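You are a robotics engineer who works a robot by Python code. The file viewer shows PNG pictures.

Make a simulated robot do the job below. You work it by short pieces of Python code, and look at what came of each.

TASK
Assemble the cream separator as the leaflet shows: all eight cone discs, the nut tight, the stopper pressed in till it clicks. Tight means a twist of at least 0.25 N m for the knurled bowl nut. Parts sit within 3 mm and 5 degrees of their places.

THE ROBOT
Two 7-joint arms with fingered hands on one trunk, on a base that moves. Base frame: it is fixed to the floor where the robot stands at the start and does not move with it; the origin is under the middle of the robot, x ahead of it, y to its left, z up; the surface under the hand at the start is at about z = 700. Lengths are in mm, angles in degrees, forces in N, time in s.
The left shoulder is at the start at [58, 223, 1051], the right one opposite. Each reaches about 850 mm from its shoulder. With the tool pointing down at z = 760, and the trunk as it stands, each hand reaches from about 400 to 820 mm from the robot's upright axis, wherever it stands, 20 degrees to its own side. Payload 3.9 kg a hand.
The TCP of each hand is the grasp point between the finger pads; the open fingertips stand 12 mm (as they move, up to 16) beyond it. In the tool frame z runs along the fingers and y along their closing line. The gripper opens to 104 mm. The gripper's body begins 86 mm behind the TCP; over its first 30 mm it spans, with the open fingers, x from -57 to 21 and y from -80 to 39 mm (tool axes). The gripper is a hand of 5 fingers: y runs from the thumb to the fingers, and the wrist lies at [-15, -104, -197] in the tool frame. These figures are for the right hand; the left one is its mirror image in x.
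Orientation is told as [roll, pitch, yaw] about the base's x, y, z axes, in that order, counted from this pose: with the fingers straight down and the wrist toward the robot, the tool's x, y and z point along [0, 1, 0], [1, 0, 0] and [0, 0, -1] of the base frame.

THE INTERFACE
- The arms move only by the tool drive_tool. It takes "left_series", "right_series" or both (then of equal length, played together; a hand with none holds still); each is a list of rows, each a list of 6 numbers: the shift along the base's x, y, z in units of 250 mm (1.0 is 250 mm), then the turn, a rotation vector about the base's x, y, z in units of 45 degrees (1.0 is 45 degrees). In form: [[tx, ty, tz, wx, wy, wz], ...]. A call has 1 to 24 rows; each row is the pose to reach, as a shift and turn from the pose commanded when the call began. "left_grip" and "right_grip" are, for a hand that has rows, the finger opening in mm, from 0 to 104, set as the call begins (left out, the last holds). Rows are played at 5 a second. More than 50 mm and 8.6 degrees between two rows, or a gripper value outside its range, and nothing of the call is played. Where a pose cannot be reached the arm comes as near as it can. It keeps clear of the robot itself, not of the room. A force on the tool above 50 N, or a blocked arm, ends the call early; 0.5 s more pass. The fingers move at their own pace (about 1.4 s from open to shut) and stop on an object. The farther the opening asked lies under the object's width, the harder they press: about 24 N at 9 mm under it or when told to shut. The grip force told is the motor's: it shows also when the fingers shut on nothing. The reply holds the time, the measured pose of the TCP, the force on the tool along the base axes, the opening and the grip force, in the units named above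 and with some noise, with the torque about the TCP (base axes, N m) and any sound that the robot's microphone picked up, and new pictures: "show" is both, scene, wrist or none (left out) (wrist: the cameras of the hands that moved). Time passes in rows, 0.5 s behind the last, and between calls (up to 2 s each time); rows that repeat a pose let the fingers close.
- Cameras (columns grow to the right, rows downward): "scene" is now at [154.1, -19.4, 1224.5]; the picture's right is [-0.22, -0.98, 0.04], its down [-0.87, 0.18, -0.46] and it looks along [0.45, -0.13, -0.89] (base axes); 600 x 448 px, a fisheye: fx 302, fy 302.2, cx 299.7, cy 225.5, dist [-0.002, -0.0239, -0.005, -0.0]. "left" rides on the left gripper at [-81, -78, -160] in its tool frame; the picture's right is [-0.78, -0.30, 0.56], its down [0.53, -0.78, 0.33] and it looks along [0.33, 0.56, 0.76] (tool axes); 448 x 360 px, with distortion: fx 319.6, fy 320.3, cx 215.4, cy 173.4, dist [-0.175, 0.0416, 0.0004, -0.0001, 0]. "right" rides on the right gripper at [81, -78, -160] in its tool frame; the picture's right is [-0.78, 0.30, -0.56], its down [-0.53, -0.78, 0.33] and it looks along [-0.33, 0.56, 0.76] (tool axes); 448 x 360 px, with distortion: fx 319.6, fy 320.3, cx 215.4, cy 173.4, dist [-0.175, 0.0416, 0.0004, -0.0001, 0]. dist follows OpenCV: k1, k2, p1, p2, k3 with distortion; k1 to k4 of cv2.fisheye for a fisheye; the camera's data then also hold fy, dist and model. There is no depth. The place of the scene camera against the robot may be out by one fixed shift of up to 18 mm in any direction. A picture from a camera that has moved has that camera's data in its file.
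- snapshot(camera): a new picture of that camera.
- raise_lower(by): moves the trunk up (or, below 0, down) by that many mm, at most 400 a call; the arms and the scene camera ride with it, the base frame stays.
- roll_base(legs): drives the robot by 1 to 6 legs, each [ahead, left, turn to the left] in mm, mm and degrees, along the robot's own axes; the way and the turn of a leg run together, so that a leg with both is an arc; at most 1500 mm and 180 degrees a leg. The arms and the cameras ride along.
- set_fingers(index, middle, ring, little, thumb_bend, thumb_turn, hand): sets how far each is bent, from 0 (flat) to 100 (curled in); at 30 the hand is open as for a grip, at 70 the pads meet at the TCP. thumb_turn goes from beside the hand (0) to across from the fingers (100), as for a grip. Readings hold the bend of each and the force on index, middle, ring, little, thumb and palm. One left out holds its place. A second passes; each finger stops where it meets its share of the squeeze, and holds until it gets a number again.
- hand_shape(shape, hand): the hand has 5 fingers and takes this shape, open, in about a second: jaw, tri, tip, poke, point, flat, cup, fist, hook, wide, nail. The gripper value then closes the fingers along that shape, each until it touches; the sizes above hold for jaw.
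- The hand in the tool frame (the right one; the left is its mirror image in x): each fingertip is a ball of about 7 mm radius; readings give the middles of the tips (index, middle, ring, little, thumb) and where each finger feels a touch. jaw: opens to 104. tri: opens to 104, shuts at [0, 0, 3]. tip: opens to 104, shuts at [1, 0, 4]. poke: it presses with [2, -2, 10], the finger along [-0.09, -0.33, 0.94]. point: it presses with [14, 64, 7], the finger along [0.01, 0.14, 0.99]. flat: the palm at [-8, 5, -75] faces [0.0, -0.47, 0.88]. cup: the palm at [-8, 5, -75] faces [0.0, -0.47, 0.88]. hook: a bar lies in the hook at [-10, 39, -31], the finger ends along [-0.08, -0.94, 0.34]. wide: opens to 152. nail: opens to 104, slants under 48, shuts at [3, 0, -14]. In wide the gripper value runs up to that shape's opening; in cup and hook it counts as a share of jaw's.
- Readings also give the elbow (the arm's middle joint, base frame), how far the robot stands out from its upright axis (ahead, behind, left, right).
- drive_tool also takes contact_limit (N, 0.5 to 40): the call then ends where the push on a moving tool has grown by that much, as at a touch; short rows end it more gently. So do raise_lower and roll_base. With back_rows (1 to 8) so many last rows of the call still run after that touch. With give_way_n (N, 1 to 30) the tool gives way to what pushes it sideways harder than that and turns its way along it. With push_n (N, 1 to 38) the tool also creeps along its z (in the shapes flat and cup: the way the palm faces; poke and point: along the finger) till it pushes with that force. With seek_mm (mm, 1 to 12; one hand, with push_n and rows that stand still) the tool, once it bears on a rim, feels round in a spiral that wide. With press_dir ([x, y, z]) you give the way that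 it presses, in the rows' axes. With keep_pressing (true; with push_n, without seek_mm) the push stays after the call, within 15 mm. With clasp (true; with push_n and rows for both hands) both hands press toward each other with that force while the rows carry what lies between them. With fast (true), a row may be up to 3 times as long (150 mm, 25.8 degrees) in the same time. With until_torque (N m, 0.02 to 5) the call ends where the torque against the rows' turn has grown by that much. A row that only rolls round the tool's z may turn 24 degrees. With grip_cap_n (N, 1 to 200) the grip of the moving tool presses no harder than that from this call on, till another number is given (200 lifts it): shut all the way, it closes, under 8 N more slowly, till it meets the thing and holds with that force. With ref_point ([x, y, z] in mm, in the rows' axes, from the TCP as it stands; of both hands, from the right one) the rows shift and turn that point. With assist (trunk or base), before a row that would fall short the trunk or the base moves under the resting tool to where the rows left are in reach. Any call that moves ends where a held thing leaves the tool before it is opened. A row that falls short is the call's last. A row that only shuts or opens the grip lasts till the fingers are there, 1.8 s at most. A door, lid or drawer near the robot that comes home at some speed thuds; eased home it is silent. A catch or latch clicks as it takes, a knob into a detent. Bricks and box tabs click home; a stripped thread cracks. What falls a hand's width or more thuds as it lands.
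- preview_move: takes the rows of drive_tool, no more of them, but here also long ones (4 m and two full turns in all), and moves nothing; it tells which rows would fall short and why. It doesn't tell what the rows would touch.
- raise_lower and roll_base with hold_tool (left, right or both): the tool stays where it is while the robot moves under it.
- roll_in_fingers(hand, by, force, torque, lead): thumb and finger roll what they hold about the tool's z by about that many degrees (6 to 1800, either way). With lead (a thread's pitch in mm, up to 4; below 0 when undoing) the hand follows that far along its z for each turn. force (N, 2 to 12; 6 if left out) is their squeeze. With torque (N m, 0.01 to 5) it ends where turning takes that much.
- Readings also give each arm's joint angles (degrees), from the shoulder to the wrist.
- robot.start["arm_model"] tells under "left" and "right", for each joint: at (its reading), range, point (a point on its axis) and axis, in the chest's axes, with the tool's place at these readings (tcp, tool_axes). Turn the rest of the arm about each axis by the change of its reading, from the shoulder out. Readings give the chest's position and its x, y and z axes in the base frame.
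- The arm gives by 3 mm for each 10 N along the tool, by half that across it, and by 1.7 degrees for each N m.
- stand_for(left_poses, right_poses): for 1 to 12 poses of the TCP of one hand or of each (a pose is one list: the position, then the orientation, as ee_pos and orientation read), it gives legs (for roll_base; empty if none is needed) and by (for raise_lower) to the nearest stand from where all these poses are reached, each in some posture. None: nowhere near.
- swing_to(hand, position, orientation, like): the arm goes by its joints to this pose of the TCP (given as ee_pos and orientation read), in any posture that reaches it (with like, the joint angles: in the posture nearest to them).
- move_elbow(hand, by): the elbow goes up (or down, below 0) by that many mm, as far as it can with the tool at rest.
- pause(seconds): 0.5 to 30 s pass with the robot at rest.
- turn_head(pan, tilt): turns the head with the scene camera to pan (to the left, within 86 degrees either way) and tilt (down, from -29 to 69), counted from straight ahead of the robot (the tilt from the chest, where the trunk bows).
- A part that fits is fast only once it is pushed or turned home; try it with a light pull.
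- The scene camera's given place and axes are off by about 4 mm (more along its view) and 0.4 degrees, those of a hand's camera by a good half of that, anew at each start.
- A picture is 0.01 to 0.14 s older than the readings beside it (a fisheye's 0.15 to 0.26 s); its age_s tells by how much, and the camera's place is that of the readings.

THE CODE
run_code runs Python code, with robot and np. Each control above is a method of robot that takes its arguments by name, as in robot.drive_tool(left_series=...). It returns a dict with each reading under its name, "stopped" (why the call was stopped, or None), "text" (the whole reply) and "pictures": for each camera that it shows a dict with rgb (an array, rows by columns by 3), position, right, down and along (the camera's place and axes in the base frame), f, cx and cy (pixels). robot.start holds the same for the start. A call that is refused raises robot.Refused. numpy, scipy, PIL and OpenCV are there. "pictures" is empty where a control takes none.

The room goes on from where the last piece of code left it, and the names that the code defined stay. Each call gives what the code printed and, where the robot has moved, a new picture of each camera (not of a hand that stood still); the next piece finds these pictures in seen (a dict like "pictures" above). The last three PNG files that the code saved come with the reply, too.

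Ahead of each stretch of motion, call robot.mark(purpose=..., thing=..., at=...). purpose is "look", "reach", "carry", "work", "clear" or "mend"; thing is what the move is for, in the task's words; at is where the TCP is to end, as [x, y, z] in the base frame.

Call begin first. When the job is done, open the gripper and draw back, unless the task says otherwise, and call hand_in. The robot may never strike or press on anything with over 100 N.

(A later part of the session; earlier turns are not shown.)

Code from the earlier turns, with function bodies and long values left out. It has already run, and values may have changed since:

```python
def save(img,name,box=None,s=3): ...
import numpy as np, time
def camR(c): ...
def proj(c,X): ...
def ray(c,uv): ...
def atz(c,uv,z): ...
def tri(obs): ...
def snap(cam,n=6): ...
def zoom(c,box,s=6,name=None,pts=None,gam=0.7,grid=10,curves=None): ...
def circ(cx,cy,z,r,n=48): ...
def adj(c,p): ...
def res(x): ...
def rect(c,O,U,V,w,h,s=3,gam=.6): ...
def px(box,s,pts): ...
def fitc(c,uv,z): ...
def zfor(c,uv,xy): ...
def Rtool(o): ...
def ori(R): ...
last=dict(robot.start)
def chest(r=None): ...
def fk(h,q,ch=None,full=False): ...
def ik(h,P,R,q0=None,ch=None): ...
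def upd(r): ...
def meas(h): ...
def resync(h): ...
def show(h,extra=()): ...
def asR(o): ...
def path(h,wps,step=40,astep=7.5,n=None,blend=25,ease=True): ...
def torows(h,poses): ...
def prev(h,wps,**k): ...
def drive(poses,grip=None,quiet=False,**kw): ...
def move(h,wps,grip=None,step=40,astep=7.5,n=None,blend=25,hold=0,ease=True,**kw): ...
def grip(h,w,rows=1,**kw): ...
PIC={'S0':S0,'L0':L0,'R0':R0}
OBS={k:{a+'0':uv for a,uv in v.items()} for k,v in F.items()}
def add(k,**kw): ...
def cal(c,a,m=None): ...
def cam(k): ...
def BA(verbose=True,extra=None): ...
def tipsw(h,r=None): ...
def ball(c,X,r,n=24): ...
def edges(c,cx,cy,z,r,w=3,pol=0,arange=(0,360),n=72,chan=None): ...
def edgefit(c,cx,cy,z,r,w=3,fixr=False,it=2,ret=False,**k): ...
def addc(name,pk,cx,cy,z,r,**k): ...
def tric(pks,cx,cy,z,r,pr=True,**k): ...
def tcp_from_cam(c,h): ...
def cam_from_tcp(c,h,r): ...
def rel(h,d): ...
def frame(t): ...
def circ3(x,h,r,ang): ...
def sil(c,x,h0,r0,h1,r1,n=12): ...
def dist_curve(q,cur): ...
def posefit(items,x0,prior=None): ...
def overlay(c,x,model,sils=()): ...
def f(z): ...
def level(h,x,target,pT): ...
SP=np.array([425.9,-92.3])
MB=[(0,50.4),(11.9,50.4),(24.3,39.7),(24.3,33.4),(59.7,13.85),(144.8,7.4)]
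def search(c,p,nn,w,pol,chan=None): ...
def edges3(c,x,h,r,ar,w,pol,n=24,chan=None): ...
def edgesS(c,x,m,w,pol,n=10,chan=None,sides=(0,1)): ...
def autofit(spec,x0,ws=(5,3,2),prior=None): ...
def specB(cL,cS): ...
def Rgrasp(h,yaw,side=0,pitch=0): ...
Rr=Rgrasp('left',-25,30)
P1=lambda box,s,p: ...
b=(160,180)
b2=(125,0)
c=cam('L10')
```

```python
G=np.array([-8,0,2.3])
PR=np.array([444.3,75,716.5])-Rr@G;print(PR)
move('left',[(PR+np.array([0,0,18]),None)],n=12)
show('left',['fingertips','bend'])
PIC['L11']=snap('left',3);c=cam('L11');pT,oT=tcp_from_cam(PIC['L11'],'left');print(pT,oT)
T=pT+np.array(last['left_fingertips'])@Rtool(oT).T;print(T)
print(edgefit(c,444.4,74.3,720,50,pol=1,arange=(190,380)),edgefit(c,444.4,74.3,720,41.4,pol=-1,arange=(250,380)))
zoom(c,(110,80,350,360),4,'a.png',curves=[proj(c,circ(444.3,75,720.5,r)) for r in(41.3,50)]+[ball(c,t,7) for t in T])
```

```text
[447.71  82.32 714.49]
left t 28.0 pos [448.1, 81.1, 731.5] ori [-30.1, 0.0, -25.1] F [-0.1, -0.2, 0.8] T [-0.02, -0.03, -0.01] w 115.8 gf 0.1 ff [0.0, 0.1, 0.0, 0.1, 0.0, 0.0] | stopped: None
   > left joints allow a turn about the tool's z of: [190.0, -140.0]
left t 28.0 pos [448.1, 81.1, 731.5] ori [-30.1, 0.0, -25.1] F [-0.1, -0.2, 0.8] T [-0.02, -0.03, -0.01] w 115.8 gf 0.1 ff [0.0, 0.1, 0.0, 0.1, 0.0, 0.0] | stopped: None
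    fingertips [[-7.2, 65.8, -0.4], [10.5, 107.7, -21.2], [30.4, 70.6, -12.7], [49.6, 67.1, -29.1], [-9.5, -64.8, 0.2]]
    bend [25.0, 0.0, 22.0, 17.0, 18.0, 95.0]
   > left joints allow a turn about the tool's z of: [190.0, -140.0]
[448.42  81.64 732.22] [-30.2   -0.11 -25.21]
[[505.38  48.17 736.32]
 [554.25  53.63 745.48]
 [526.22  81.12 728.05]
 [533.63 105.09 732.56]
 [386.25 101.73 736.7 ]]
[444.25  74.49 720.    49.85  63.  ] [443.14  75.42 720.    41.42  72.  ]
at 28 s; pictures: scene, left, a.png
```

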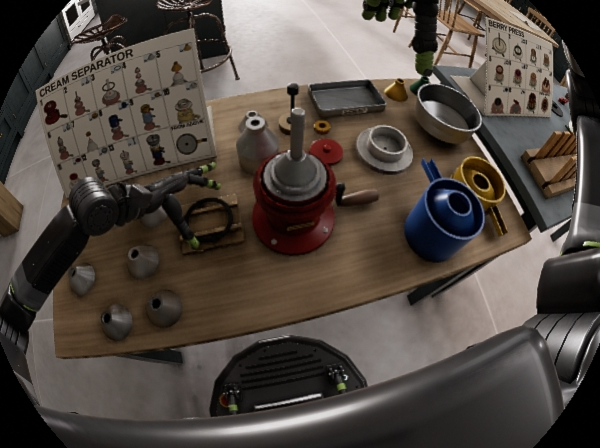

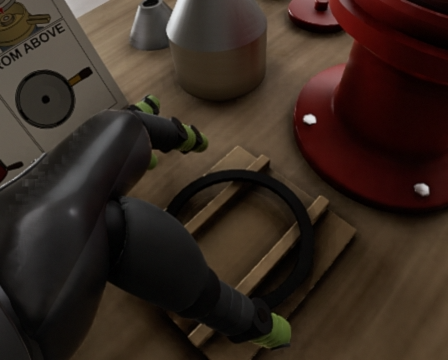

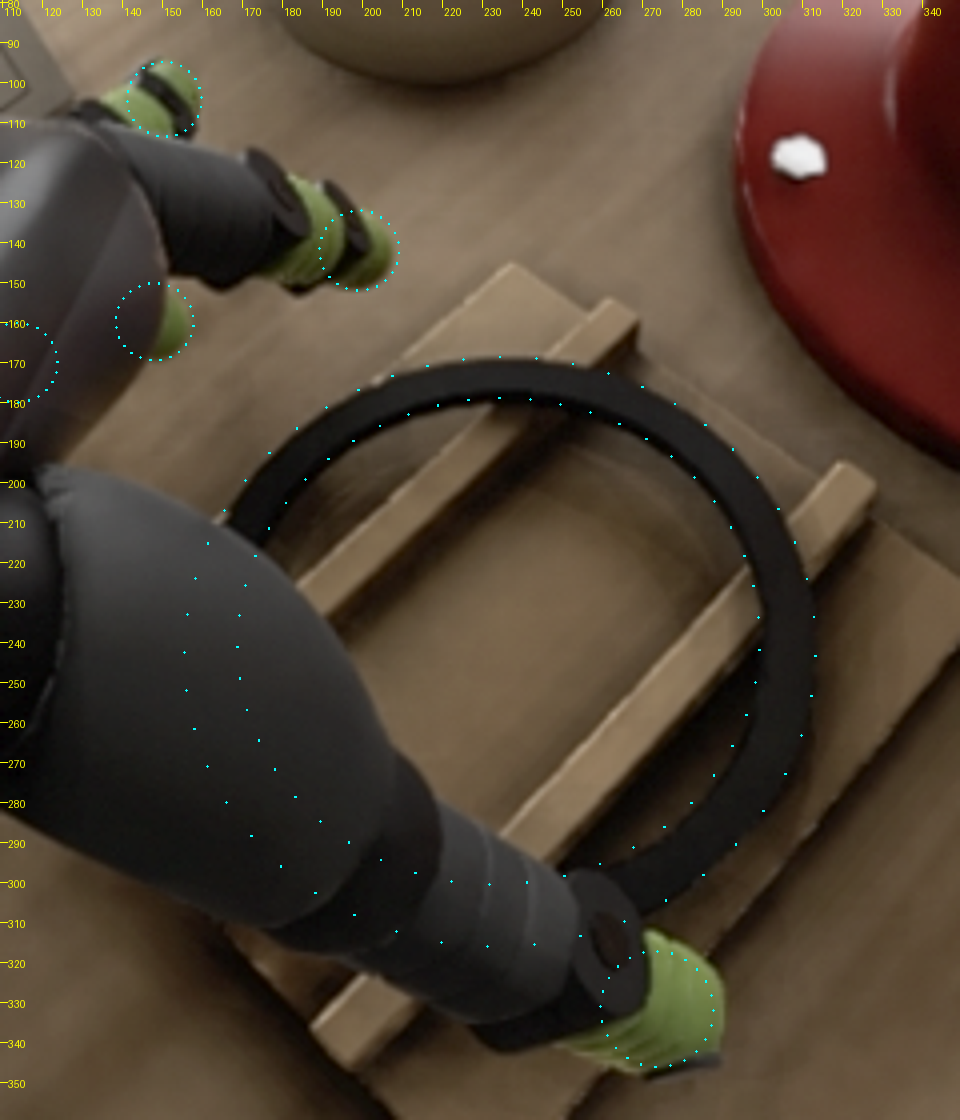

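```python
move('left',[(rel('left',(-1.3,0.3,-18.5)),None)],n=4,contact_limit=6)
upd(robot.set_fingers(index=45,thumb_bend=45,hand='left'))
show('left',['fingertips','bend'])
PIC['L12']=snap('left',3);c=cam('L12');pT,oT=tcp_from_cam(PIC['L12'],'left');print(pT,oT)
T=pT+np.array(last['left_fingertips'])@Rtool(oT).T;print(T)
zoom(c,(110,80,350,360),4,'a.png',curves=[proj(c,circ(444.3,75,720.5,r)) for r in(41.3,50)]+[ball(c,t,7) for t in T])
```

```text
left t 29.4 pos [446.4, 80.8, 713.5] ori [-30.2, -0.1, -25.1] F [-0.3, -0.6, 0.8] T [-0.02, 0.0, 0.01] w 116.0 gf 0.0 ff [0.0, 0.0, 0.1, 0.0, 0.0, 0.1] | stopped: None
   > left joints allow a turn about the tool's z of: [190.0, -140.0]
left t 31.6 pos [446.5, 81.2, 713.8] ori [-30.2, -0.4, -25.1] F [-0.5, -0.3, 1.8] T [-0.05, -0.07, -0.03] w 101.9 gf 1.0 ff [2.1, 0.0, 0.1, 0.0, 0.0, 0.1] | stopped: None
    fingertips [[-6.7, 54.6, 3.8], [10.5, 107.7, -21.2], [32.6, 92.8, -20.1], [52.3, 76.3, -35.5], [-10.4, -63.5, -0.9]]
    bend [34.0, 0.0, 5.0, 1.0, 22.0, 96.0]
   > left_touch: [[-4.3, 55.7, 6.8], -, -, -, -]
[446.24  81.24 713.13] [-30.21  -0.26 -25.19]
[[492.37  51.02 713.47]
 [552.04  53.28 726.66]
 [546.5   76.38 714.52]
 [542.1  105.83 717.84]
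 [385.12 100.55 718.85]]
at 32 s; pictures: scene, left, a.png
```

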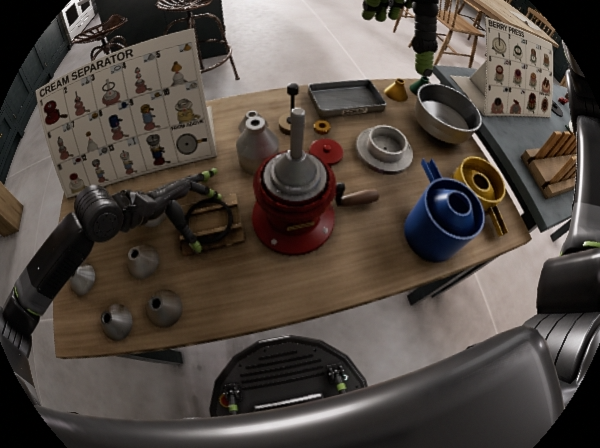

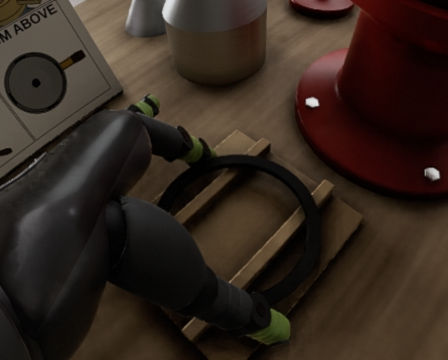

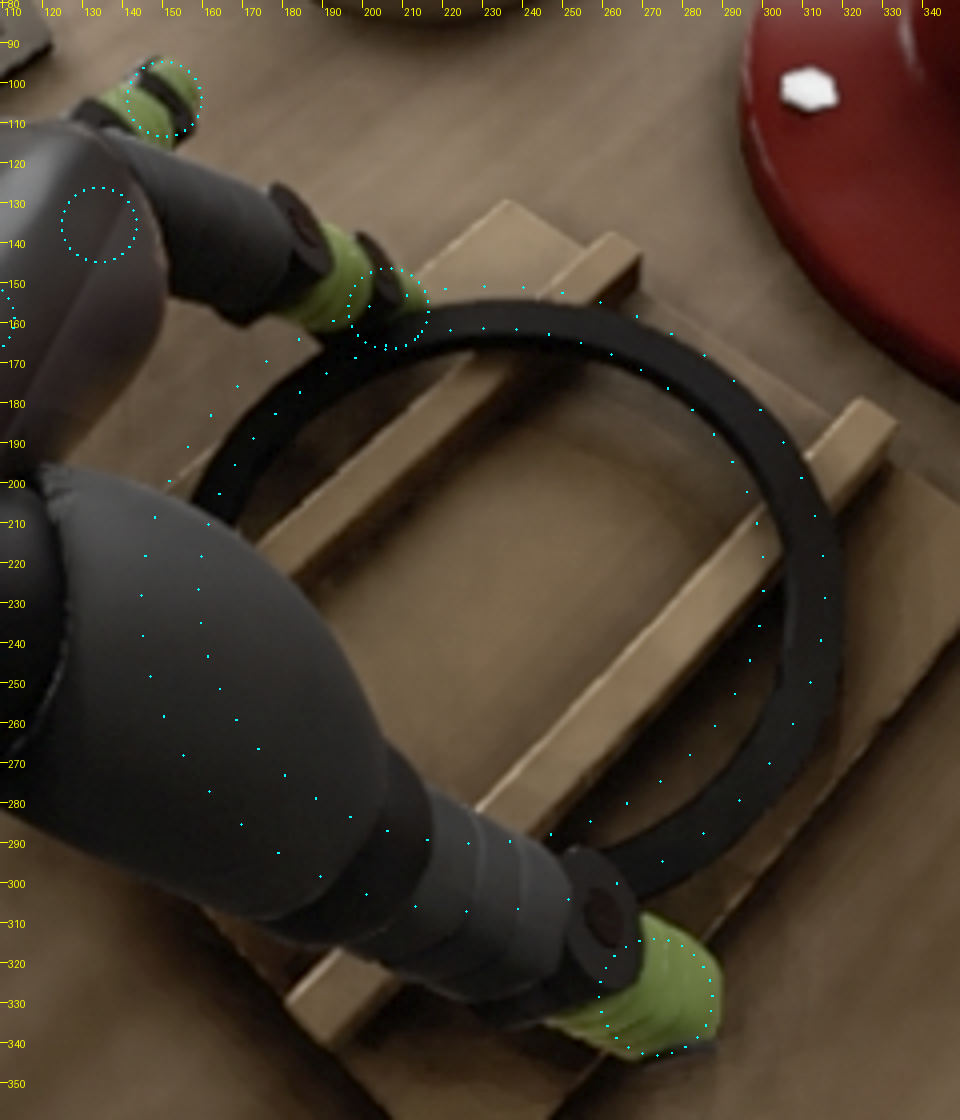

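```python
move('left',[(rel('left',(0,0,3)),None)],n=1)
show('left',['fingertips','bend'])
upd(robot.set_fingers(index=45,thumb_bend=55,hand='left'))
show('left',['fingertips','bend'])
PIC['L12']=snap('left',3);c=cam('L12');pT,oT=tcp_from_cam(PIC['L12'],'left');print(pT,oT)
T=pT+np.array(last['left_fingertips'])@Rtool(oT).T;print(T)
zoom(c,(110,80,350,360),4,'a.png',curves=[proj(c,circ(444.3,75,720.5,r)) for r in(41.3,50)]+[ball(c,t,7) for t in T])
```

```text
left t 32.5 pos [446.5, 82.7, 715.9] ori [-30.2, 0.0, -25.0] F [-0.7, -0.3, 0.5] T [-0.01, 0.0, 0.02] w 100.9 gf 1.0 ff [0.3, 0.1, 0.1, 0.0, 0.1, 0.1] | stopped: None
   > left joints allow a turn about the tool's z of: [190.0, -140.0]
left t 32.5 pos [446.5, 82.7, 715.9] ori [-30.2, 0.0, -25.0] F [-0.7, -0.3, 0.5] T [-0.01, 0.0, 0.02] w 100.9 gf 1.0 ff [0.3, 0.1, 0.1, 0.0, 0.1, 0.1] | stopped: None
    fingertips [[-7.2, 52.6, 4.4], [10.5, 107.7, -21.2], [33.3, 98.7, -23.9], [52.3, 76.3, -35.5], [-6.1, -62.2, 0.4]]
    bend [34.0, 0.0, 0.0, 1.0, 24.0, 98.0]
   > left joints allow a turn about the tool's z of: [190.0, -140.0]
left t 33.7 pos [446.7, 82.7, 716.1] ori [-30.2, -0.1, -25.0] F [0.1, 0.2, 0.7] T [0.01, 0.01, 0.02] w 95.9 gf 2.3 ff [2.2, 0.0, 0.1, 0.1, 2.0, 0.0] | stopped: None
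    fingertips [[-5.6, 52.4, 4.5], [9.5, 108.0, -21.6], [32.1, 95.7, -21.0], [52.3, 76.3, -35.5], [-9.3, -59.2, 2.6]]
    bend [36.0, 0.0, 1.0, 1.0, 32.0, 93.0]
   > left_touch: [[-5.9, 46.3, -3.1], -, -, -, [-7.2, -49.0, -4.7]]
[445.56  82.49 715.68] [-30.11  -0.09 -25.24]
[[489.93  53.72 714.68]
 [551.36  53.68 729.77]
 [548.45  76.33 717.89]
 [541.46 106.99 720.27]
 [388.02  99.28 718.  ]]
at 34 s; pictures: scene, left, a.png
```

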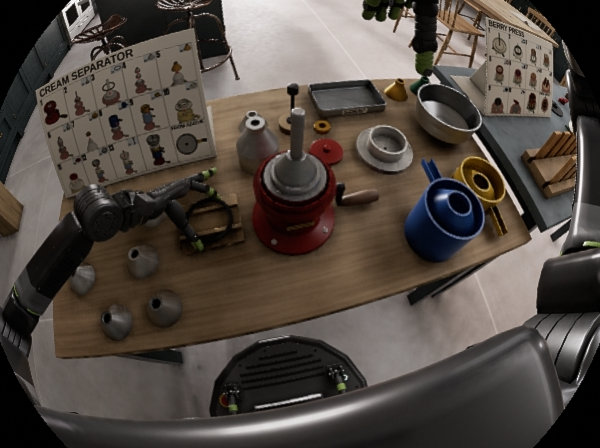

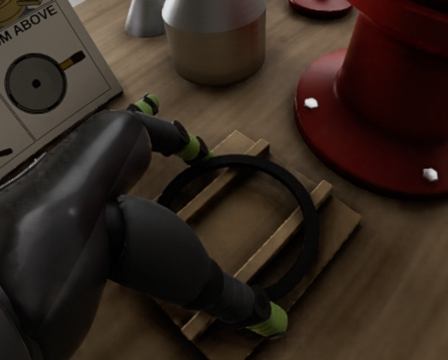

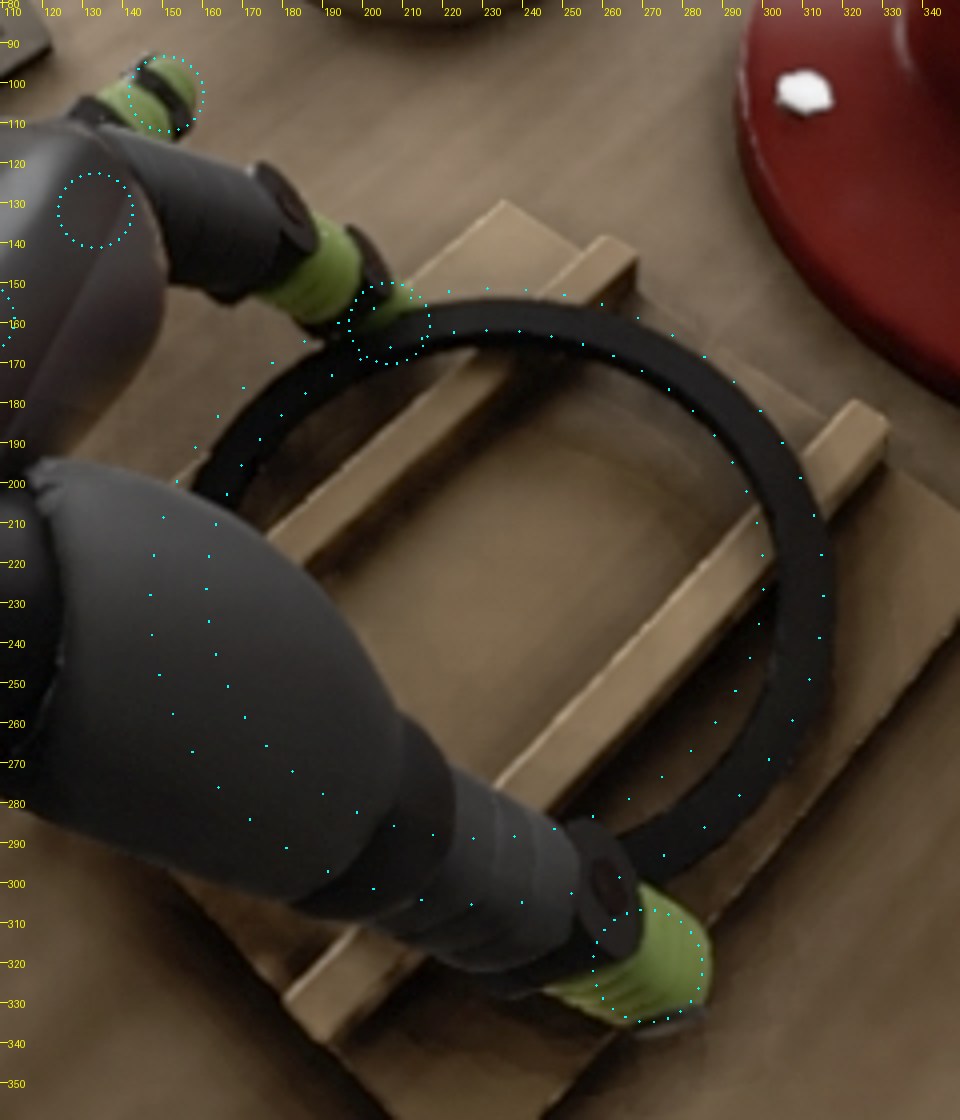

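```python
robot.mark(purpose='carry',thing='rubber ring',at=[431,-85,846])
o=edgefit(c,441.5,75,721.5,50,pol=1,arange=(190,380));o2=edgefit(c,441.5,75,721.5,41.4,pol=-1,arange=(200,380));print(o,o2)
off=np.r_[(o[:2]+o2[:2])/2,721]-pT;print('ring centre from TCP',off)
tg=np.r_[SP,995]-off
move('left',[(rel('left',(0,0,170)),None),((440,25,tg[2]),None),(tg,None)],step=36,blend=30)
show('left',['fingertips','bend'])
PIC['L13']=snap('left',3);PIC['S13']=snap('scene',3);cL=cam('L13');cS=cam('S13');pT,oT=tcp_from_cam(PIC['L13'],'left');print(pT,oT)
xr=np.r_[pT+off,0,0];MR=[(0,50),(0,41.4)]
zoom(cL,(110,80,448,360),4,'a.png',curves=overlay(cL,xr,MR)+overlay(cL,np.r_[SP,829,0,0],MB))
zoom(cS,(230,40,370,215),6,'b.png',curves=overlay(cS,xr,MR)+overlay(cS,np.r_[SP,829,0,0],MB))
```

```text
[441.34  75.5  721.5   49.65  62.  ] [440.05  76.47 721.5   41.11  65.  ]
ring centre from TCP [-4.86 -6.51  5.32]
left t 37.5 pos [431.0, -85.7, 988.5] ori [-30.2, 0.0, -25.0] F [-0.5, 0.2, -0.7] T [0.02, -0.01, 0.01] w 95.3 gf 1.8 ff [2.0, 0.1, 0.0, 0.0, 1.9, 0.0] | stopped: None
   > left_touch: [[-7.5, 46.4, -3.2], -, -, -, [-2.7, -49.5, -3.9]]
   > left joints allow a turn about the tool's z of: [210.0, -150.0]
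left t 37.5 pos [431.0, -85.7, 988.5] ori [-30.2, 0.0, -25.0] F [-0.5, 0.2, -0.7] T [0.02, -0.01, 0.01] w 95.3 gf 1.8 ff [2.0, 0.1, 0.0, 0.0, 1.9, 0.0] | stopped: None
    fingertips [[-6.9, 52.0, 3.7], [10.1, 109.8, -21.6], [32.4, 95.3, -20.1], [52.3, 76.3, -35.5], [-4.1, -57.7, 1.5]]
    bend [35.0, 0.0, 1.0, 1.0, 32.0, 97.0]
   > left_touch: [[-7.5, 46.4, -3.2], -, -, -, [-2.7, -49.5, -3.9]]
   > left joints allow a turn about the tool's z of: [210.0, -150.0]
[431.65 -87.97 988.74] [-30.1   -0.07 -25.17]
at 37 s; pictures: scene, left, a.png, b.png
```

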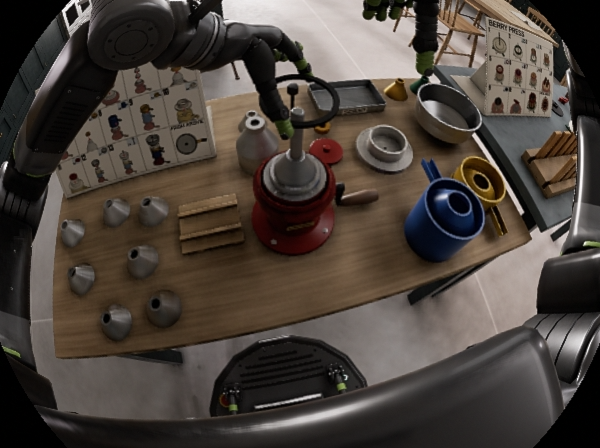

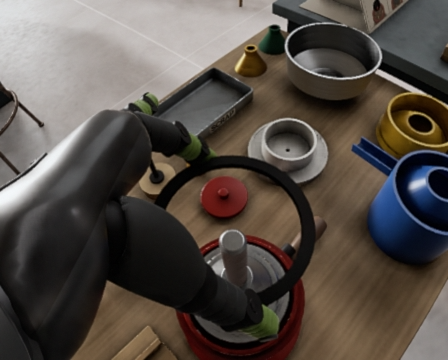

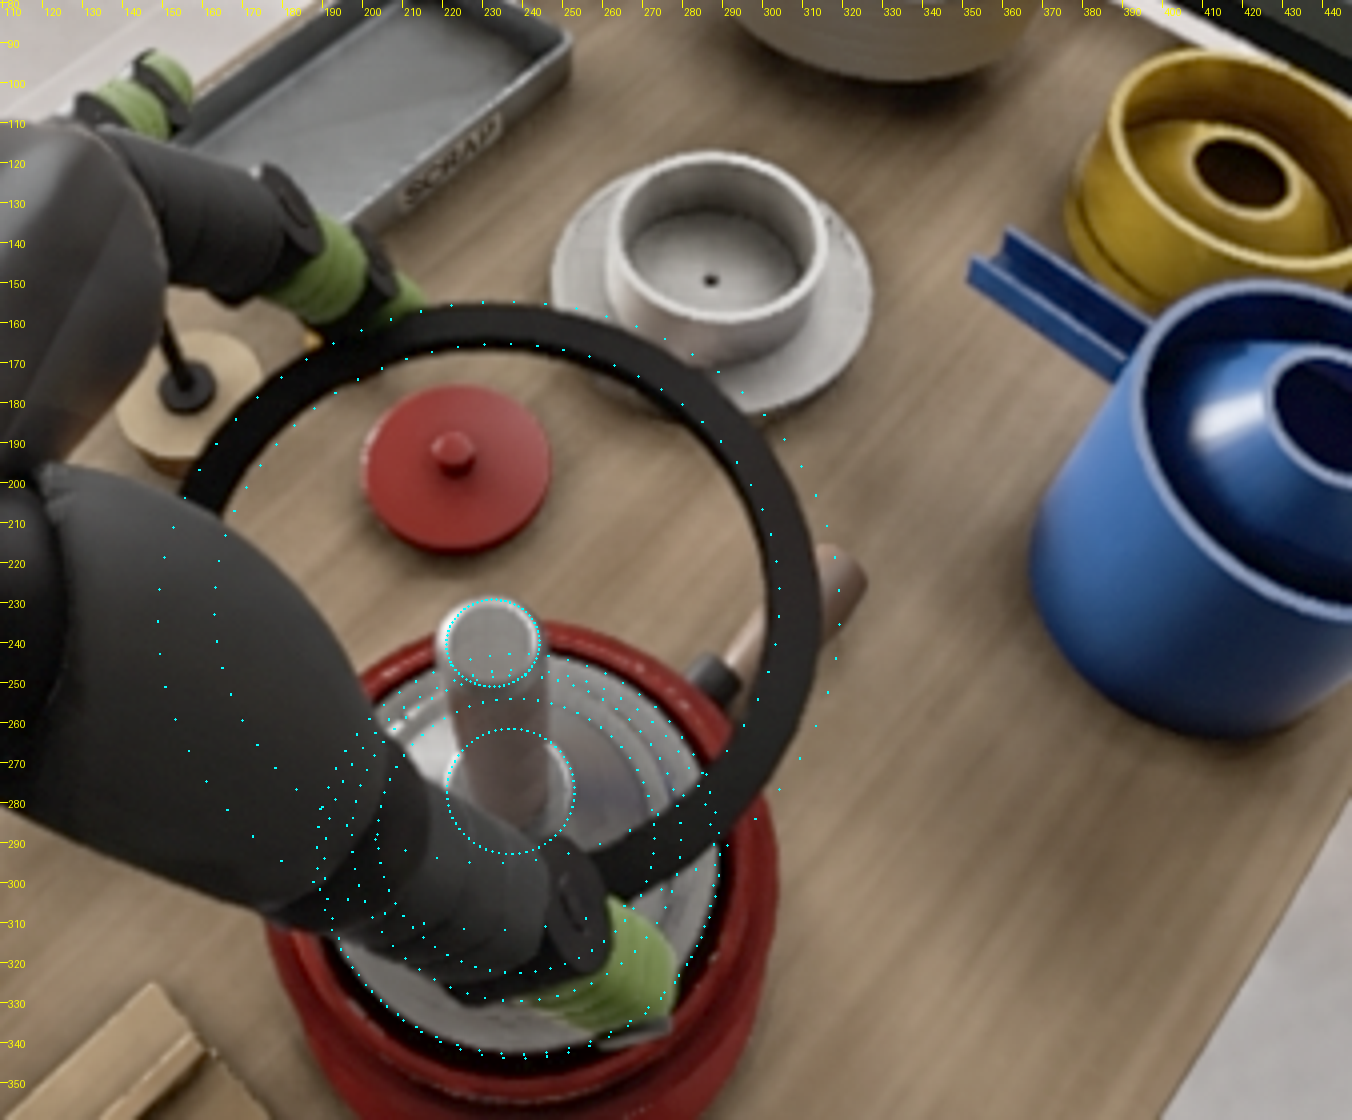

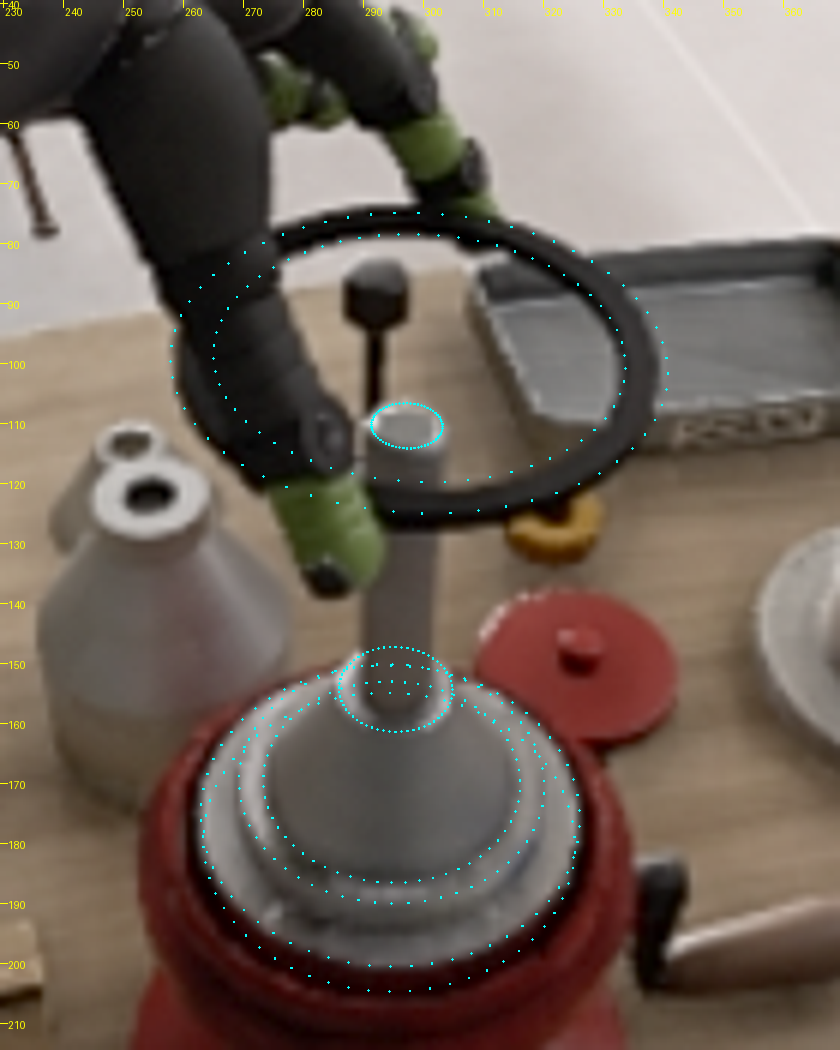

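```python
def specR(cL,cS): return [(cL,('c',1.5,49.7),(100,215),1),(cL,('c',0,49.7),(25,100),1),(cL,('c',0,41.3),(30,220),-1),
 (cS,('c',1.5,49.7),(80,215),1),(cS,('c',-1.5,49.7),(0,80),1),(cS,('c',-1.5,41.3),(90,220),-1),(cS,('c',1.5,41.3),(0,90),-1)]
x,e,its=autofit(specR(cL,cS),xr+np.array([0,2,0,0,0]));print(x,e,'offset',x[:3]-pT)
zoom(cL,(140,130,340,330),5,'a.png',curves=overlay(cL,x,MR),pts=np.vstack([q for c,m,q in its if c is cL]))
zoom(cS,(245,60,355,140),8,'b.png',curves=overlay(cS,x,MR),pts=np.vstack([q for c,m,q in its if c is cS]))
print(tric(['L13','S13'],*SP,974,7.6,pol=-1,w=3))
```

```text
[427.89 -93.68 991.62  -2.92  -0.93] 0.41571075767857496 offset [-3.77 -5.71  2.88]
   [array([426.4, -91.7, 974. ,   7.9,  52. ]), array([426. , -92.5, 974. ,   8. ,  63. ])] -> [426.66 -92.27 973.37] [ 0.4 -0.4 -0.3  0.1]
[426.66 -92.27 973.37]
at 37 s; pictures: a.png, b.png
```

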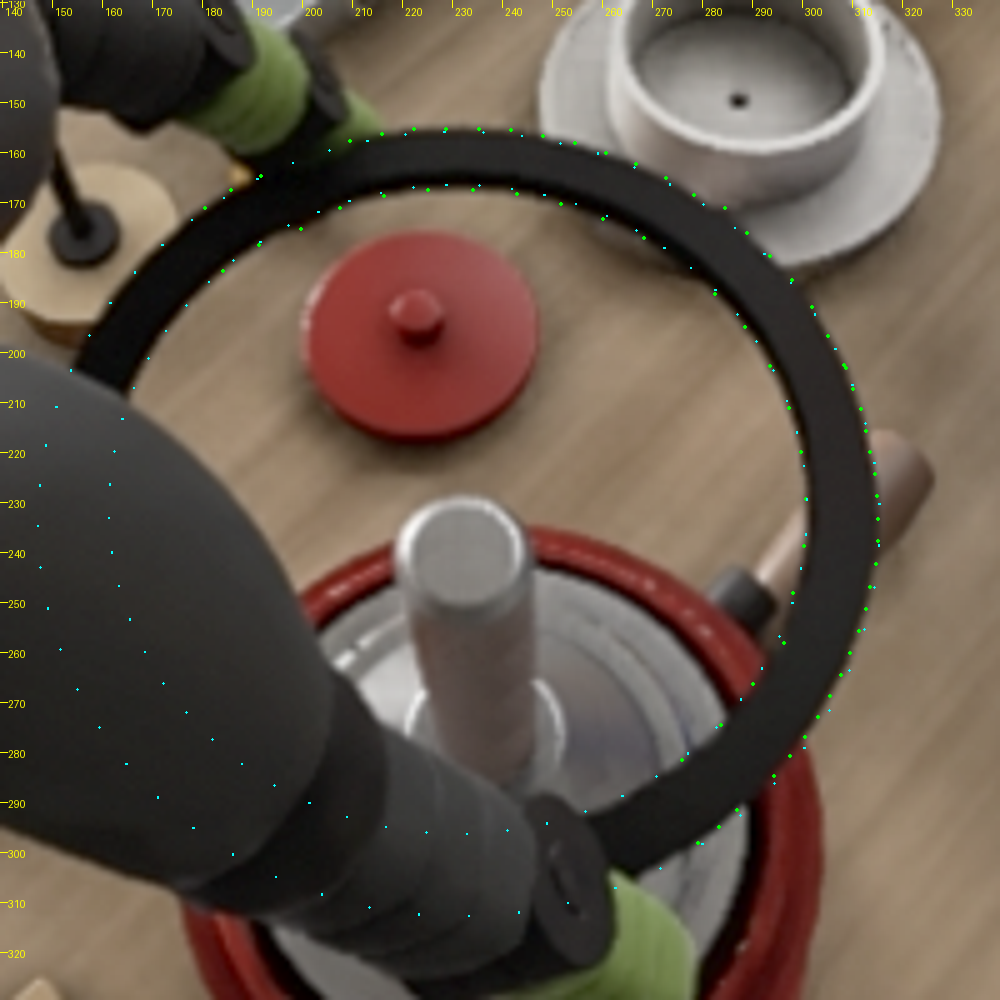

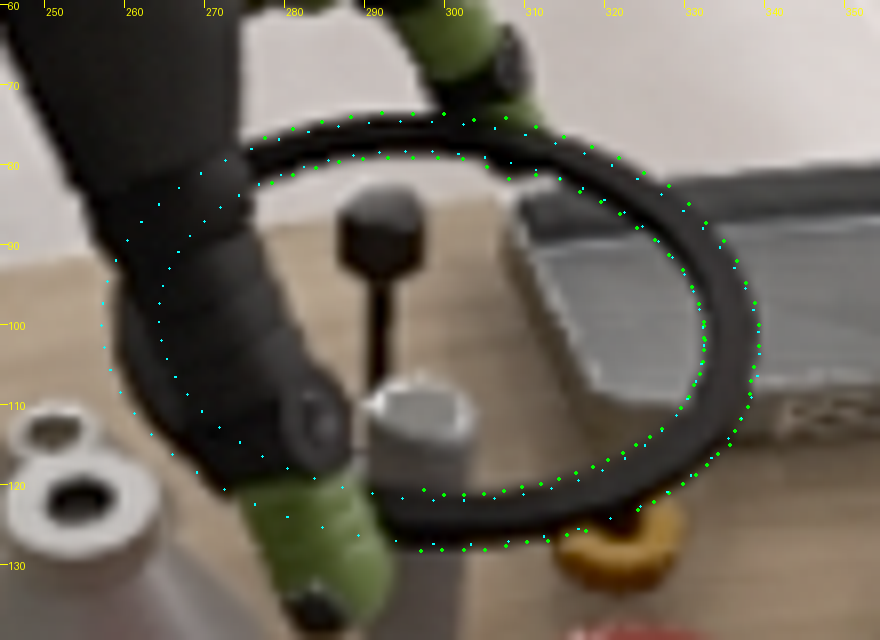

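```python
SP=np.array([426.3,-92.1])
p,R=level('left',np.r_[x[:3],-2,-0.6],[*SP,866],pT);print(p,ori(R))
move('left',[(p+np.array([0,0,90]),R),(p,R)],step=28,hold=1)
PIC['L14']=snap('left',3);PIC['S14']=snap('scene',3);cL=cam('L14');cS=cam('S14');pT,oT=tcp_from_cam(PIC['L14'],'left');print(pT,oT)
sp=[(cL,('c',1.5,49.7),(100,140),0),(cL,('c',0,49.7),(25,100),0),(cL,('c',0,41.3),(30,130),-1),
 (cS,('c',1.5,49.7),(80,140),0),(cS,('c',-1.5,49.7),(0,80),0),(cS,('c',1.5,41.3),(0,130),-1)]
x,e,its=autofit(sp,np.r_[pT+np.array([-3.8,-5.7,2.9]),-1,0],ws=(3,2),prior=lambda x:[(x[2]-pT[2]-3)/1.5,x[3]/2,x[4]/2]);print(x,e,'offset',x[:3]-pT)
zoom(cL,(110,60,380,360),4,'a.png',curves=overlay(cL,x,MR)+overlay(cL,np.r_[SP,829,0,0],MB[1:3]),pts=np.vstack([q for c,m,q in its if c is cL]))
zoom(cS,(240,95,350,220),8,'b.png',curves=overlay(cS,x,MR),pts=np.vstack([q for c,m,q in its if c is cS]))
```

```text
[429.07 -84.24 863.87] [-31.39   1.56 -25.02]
left t 39.0 pos [428.2, -85.9, 864.2] ori [-31.6, 1.6, -25.2] F [-0.1, 0.0, -0.2] T [0.02, -0.01, -0.02] w 95.3 gf 1.9 ff [2.0, 0.0, 0.1, 0.1, 1.8, 0.1] | stopped: None
   > left_touch: [[-7.0, 45.9, -2.3], -, -, -, [-2.3, -48.9, -4.2]]
   > left joints allow a turn about the tool's z of: [210.0, -120.0]
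[428.45 -84.44 862.67] [-31.49   1.5  -25.31]
[424.76 -90.46 863.8    0.08   0.53] 0.673093670841159 offset [-3.68 -6.03  1.13]
at 39 s; pictures: scene, left, a.png, b.png
```

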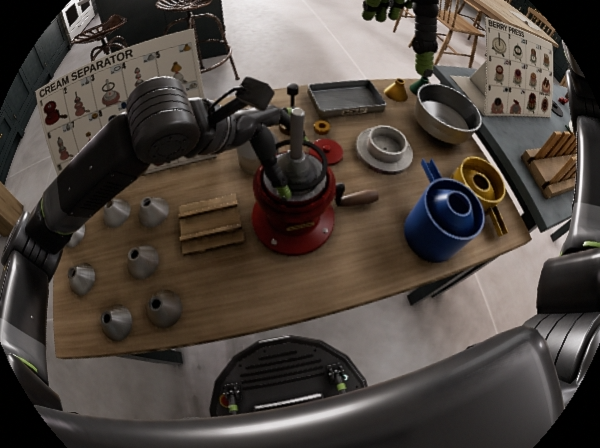

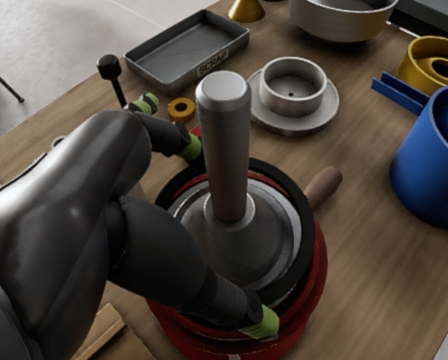

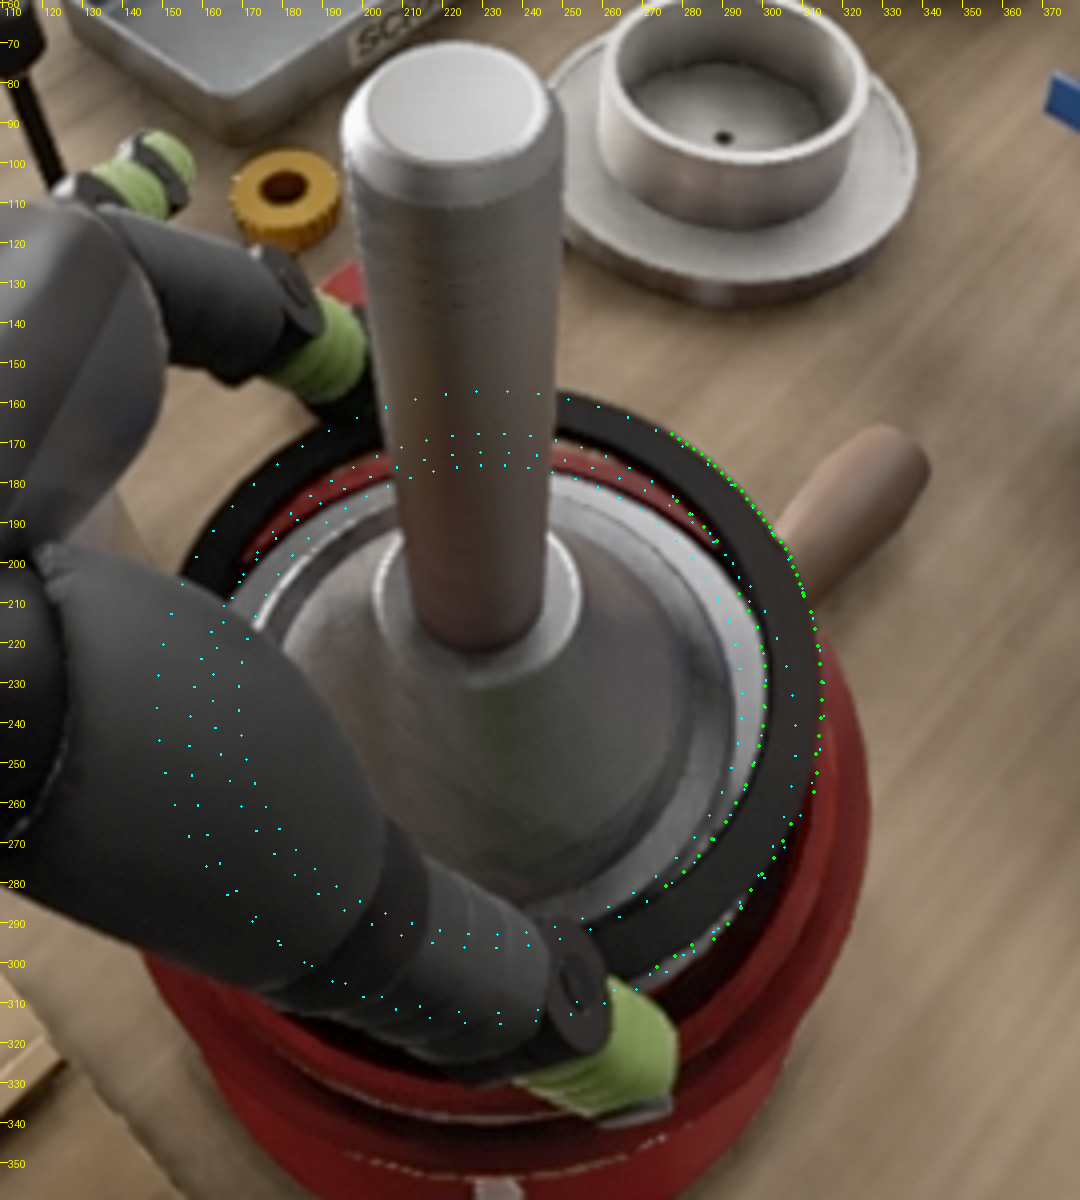

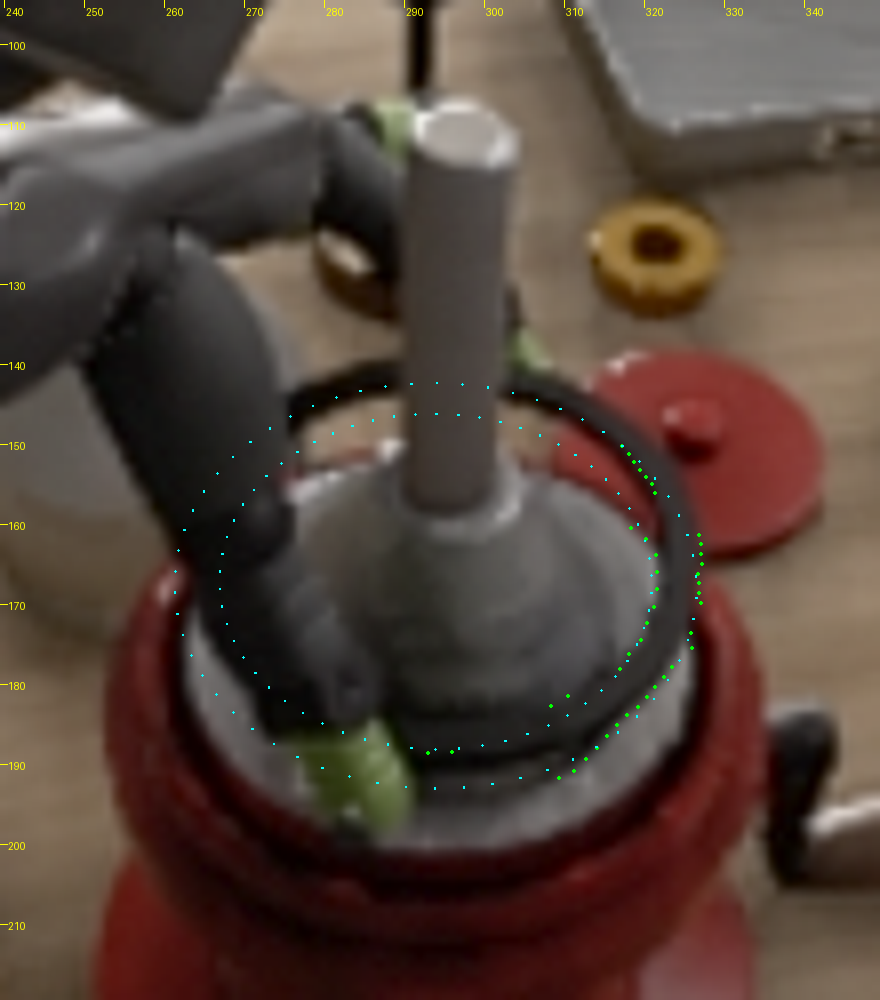

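```python
sp=[(cL,('c',59.7,13.85),(-120,120),-1),(cL,('c',144.8,7.4),(0,360),-1),(cL,('s',70,8.8,135,8.8),None,0),(cL,('c',11.9,50.4),(100,160),-1)]
xb,e,its=autofit(sp,np.r_[SP,829,0,0]+np.array([-.5,1,0,0,0]),ws=(8,5,3),prior=lambda x:[x[3]*20,x[4]*20]);print(xb,e)
zoom(cL,(150,60,340,320),4,'a.png',curves=overlay(cL,xb,MB,[(70,8.8,135,8.8)]),pts=np.vstack([q for c,m,q in its]))
sp=[(cL,('c',1.5,49.7),(100,160),0),(cL,('c',1.5,49.7),(200,235),0),(cL,('c',0,49.7),(25,100),0),(cL,('c',0,41.3),(30,160),-1),(cL,('c',0,41.3),(200,235),-1)]
x,e,its=autofit(sp,np.r_[pT+np.array([-3.8,-5.7,2.9]),-1,0],ws=(3,2),prior=lambda x:[(x[2]-pT[2]-2.9)/0.3,x[3]/2,x[4]/2]);print(x,e,'offset',x[:3]-pT)
```

```text
[425.7  -89.97 827.36  -0.02  -0.16] 0.8722973325968689
[424.62 -89.92 865.63  -0.88  -0.27] 0.418100976640987 offset [-3.83 -5.48  2.97]
at 39 s; pictures: a.png
```

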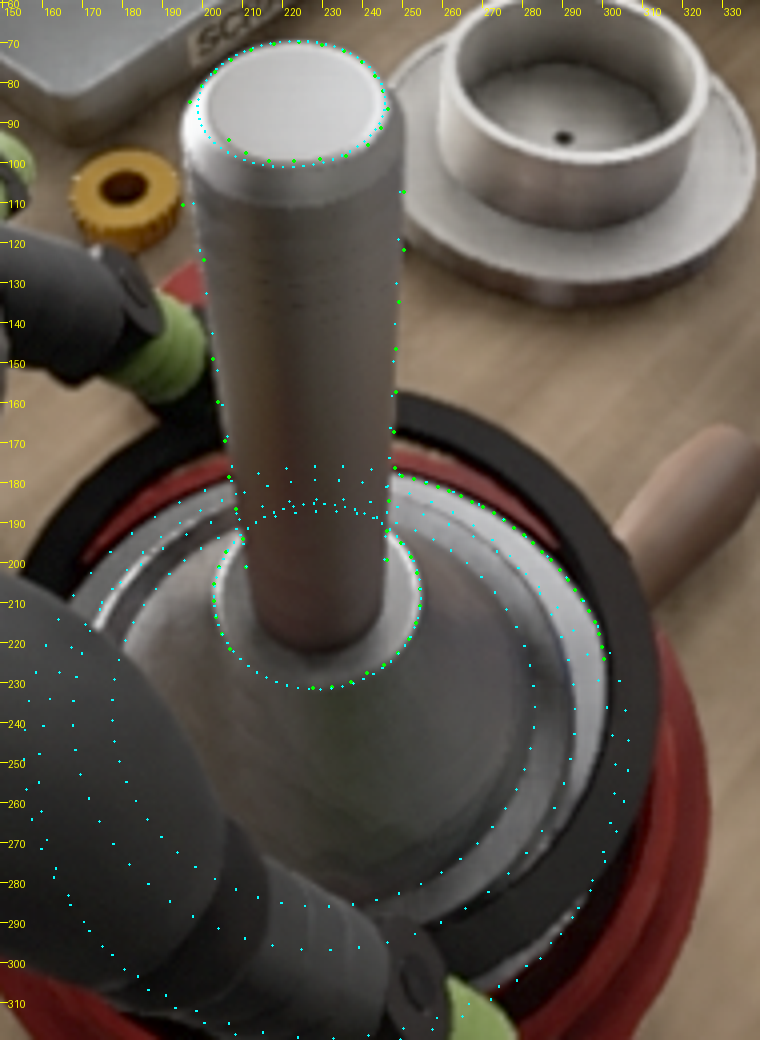

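```python
move('left',[(rel('left',(1.1,-0.1,-4)),None),(rel('left',(1.1,-0.1,-24)),None)],step=4,blend=1,ease=False,contact_limit=3)
show('left',['fingertips'])
PIC['L15']=snap('left',3);PIC['S15']=snap('scene',3);cL=cam('L15');cS=cam('S15')
zoom(cL,(130,60,350,340),4,'a.png')
zoom(cS,(240,105,350,220),8,'b.png')
```

```text
left t 41.3 pos [429.8, -84.9, 841.0] ori [-31.7, 1.4, -25.1] F [-0.1, -0.7, 0.2] T [-0.08, -0.01, 0.05] w 95.7 gf 2.3 ff [2.4, 0.0, 0.1, 0.1, 1.7, 0.0] | stopped: stopped in row 7 (left hand): the held thing left the tool; the commanded pose is now the measured one
   > left_touch: [[-6.8, 47.2, 1.8], -, -, -, [-7.3, -49.1, -2.1]]
   > left joints allow a turn about the tool's z of: [210.0, -120.0]
   > stopped in row 7 (left hand): the held thing left the tool; the commanded pose is now the measured one
left t 41.3 pos [429.8, -84.9, 841.0] ori [-31.7, 1.4, -25.1] F [-0.1, -0.7, 0.2] T [-0.08, -0.01, 0.05] w 95.7 gf 2.3 ff [2.4, 0.0, 0.1, 0.1, 1.7, 0.0] | stopped: stopped in row 7 (left hand): the held thing left the tool; the commanded pose is now the measured one
    fingertips [[-7.3, 51.8, 4.5], [10.1, 106.6, -19.8], [31.4, 93.7, -19.1], [53.9, 74.9, -35.6], [-8.6, -58.4, 2.1]]
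   > left_touch: [[-6.8, 47.2, 1.8], -, -, -, [-7.3, -49.1, -2.1]]
   > left joints allow a turn about the tool's z of: [210.0, -120.0]
   > stopped in row 7 (left hand): the held thing left the tool; the commanded pose is now the measured one
at 42 s; pictures: scene, left, a.png, b.png
```

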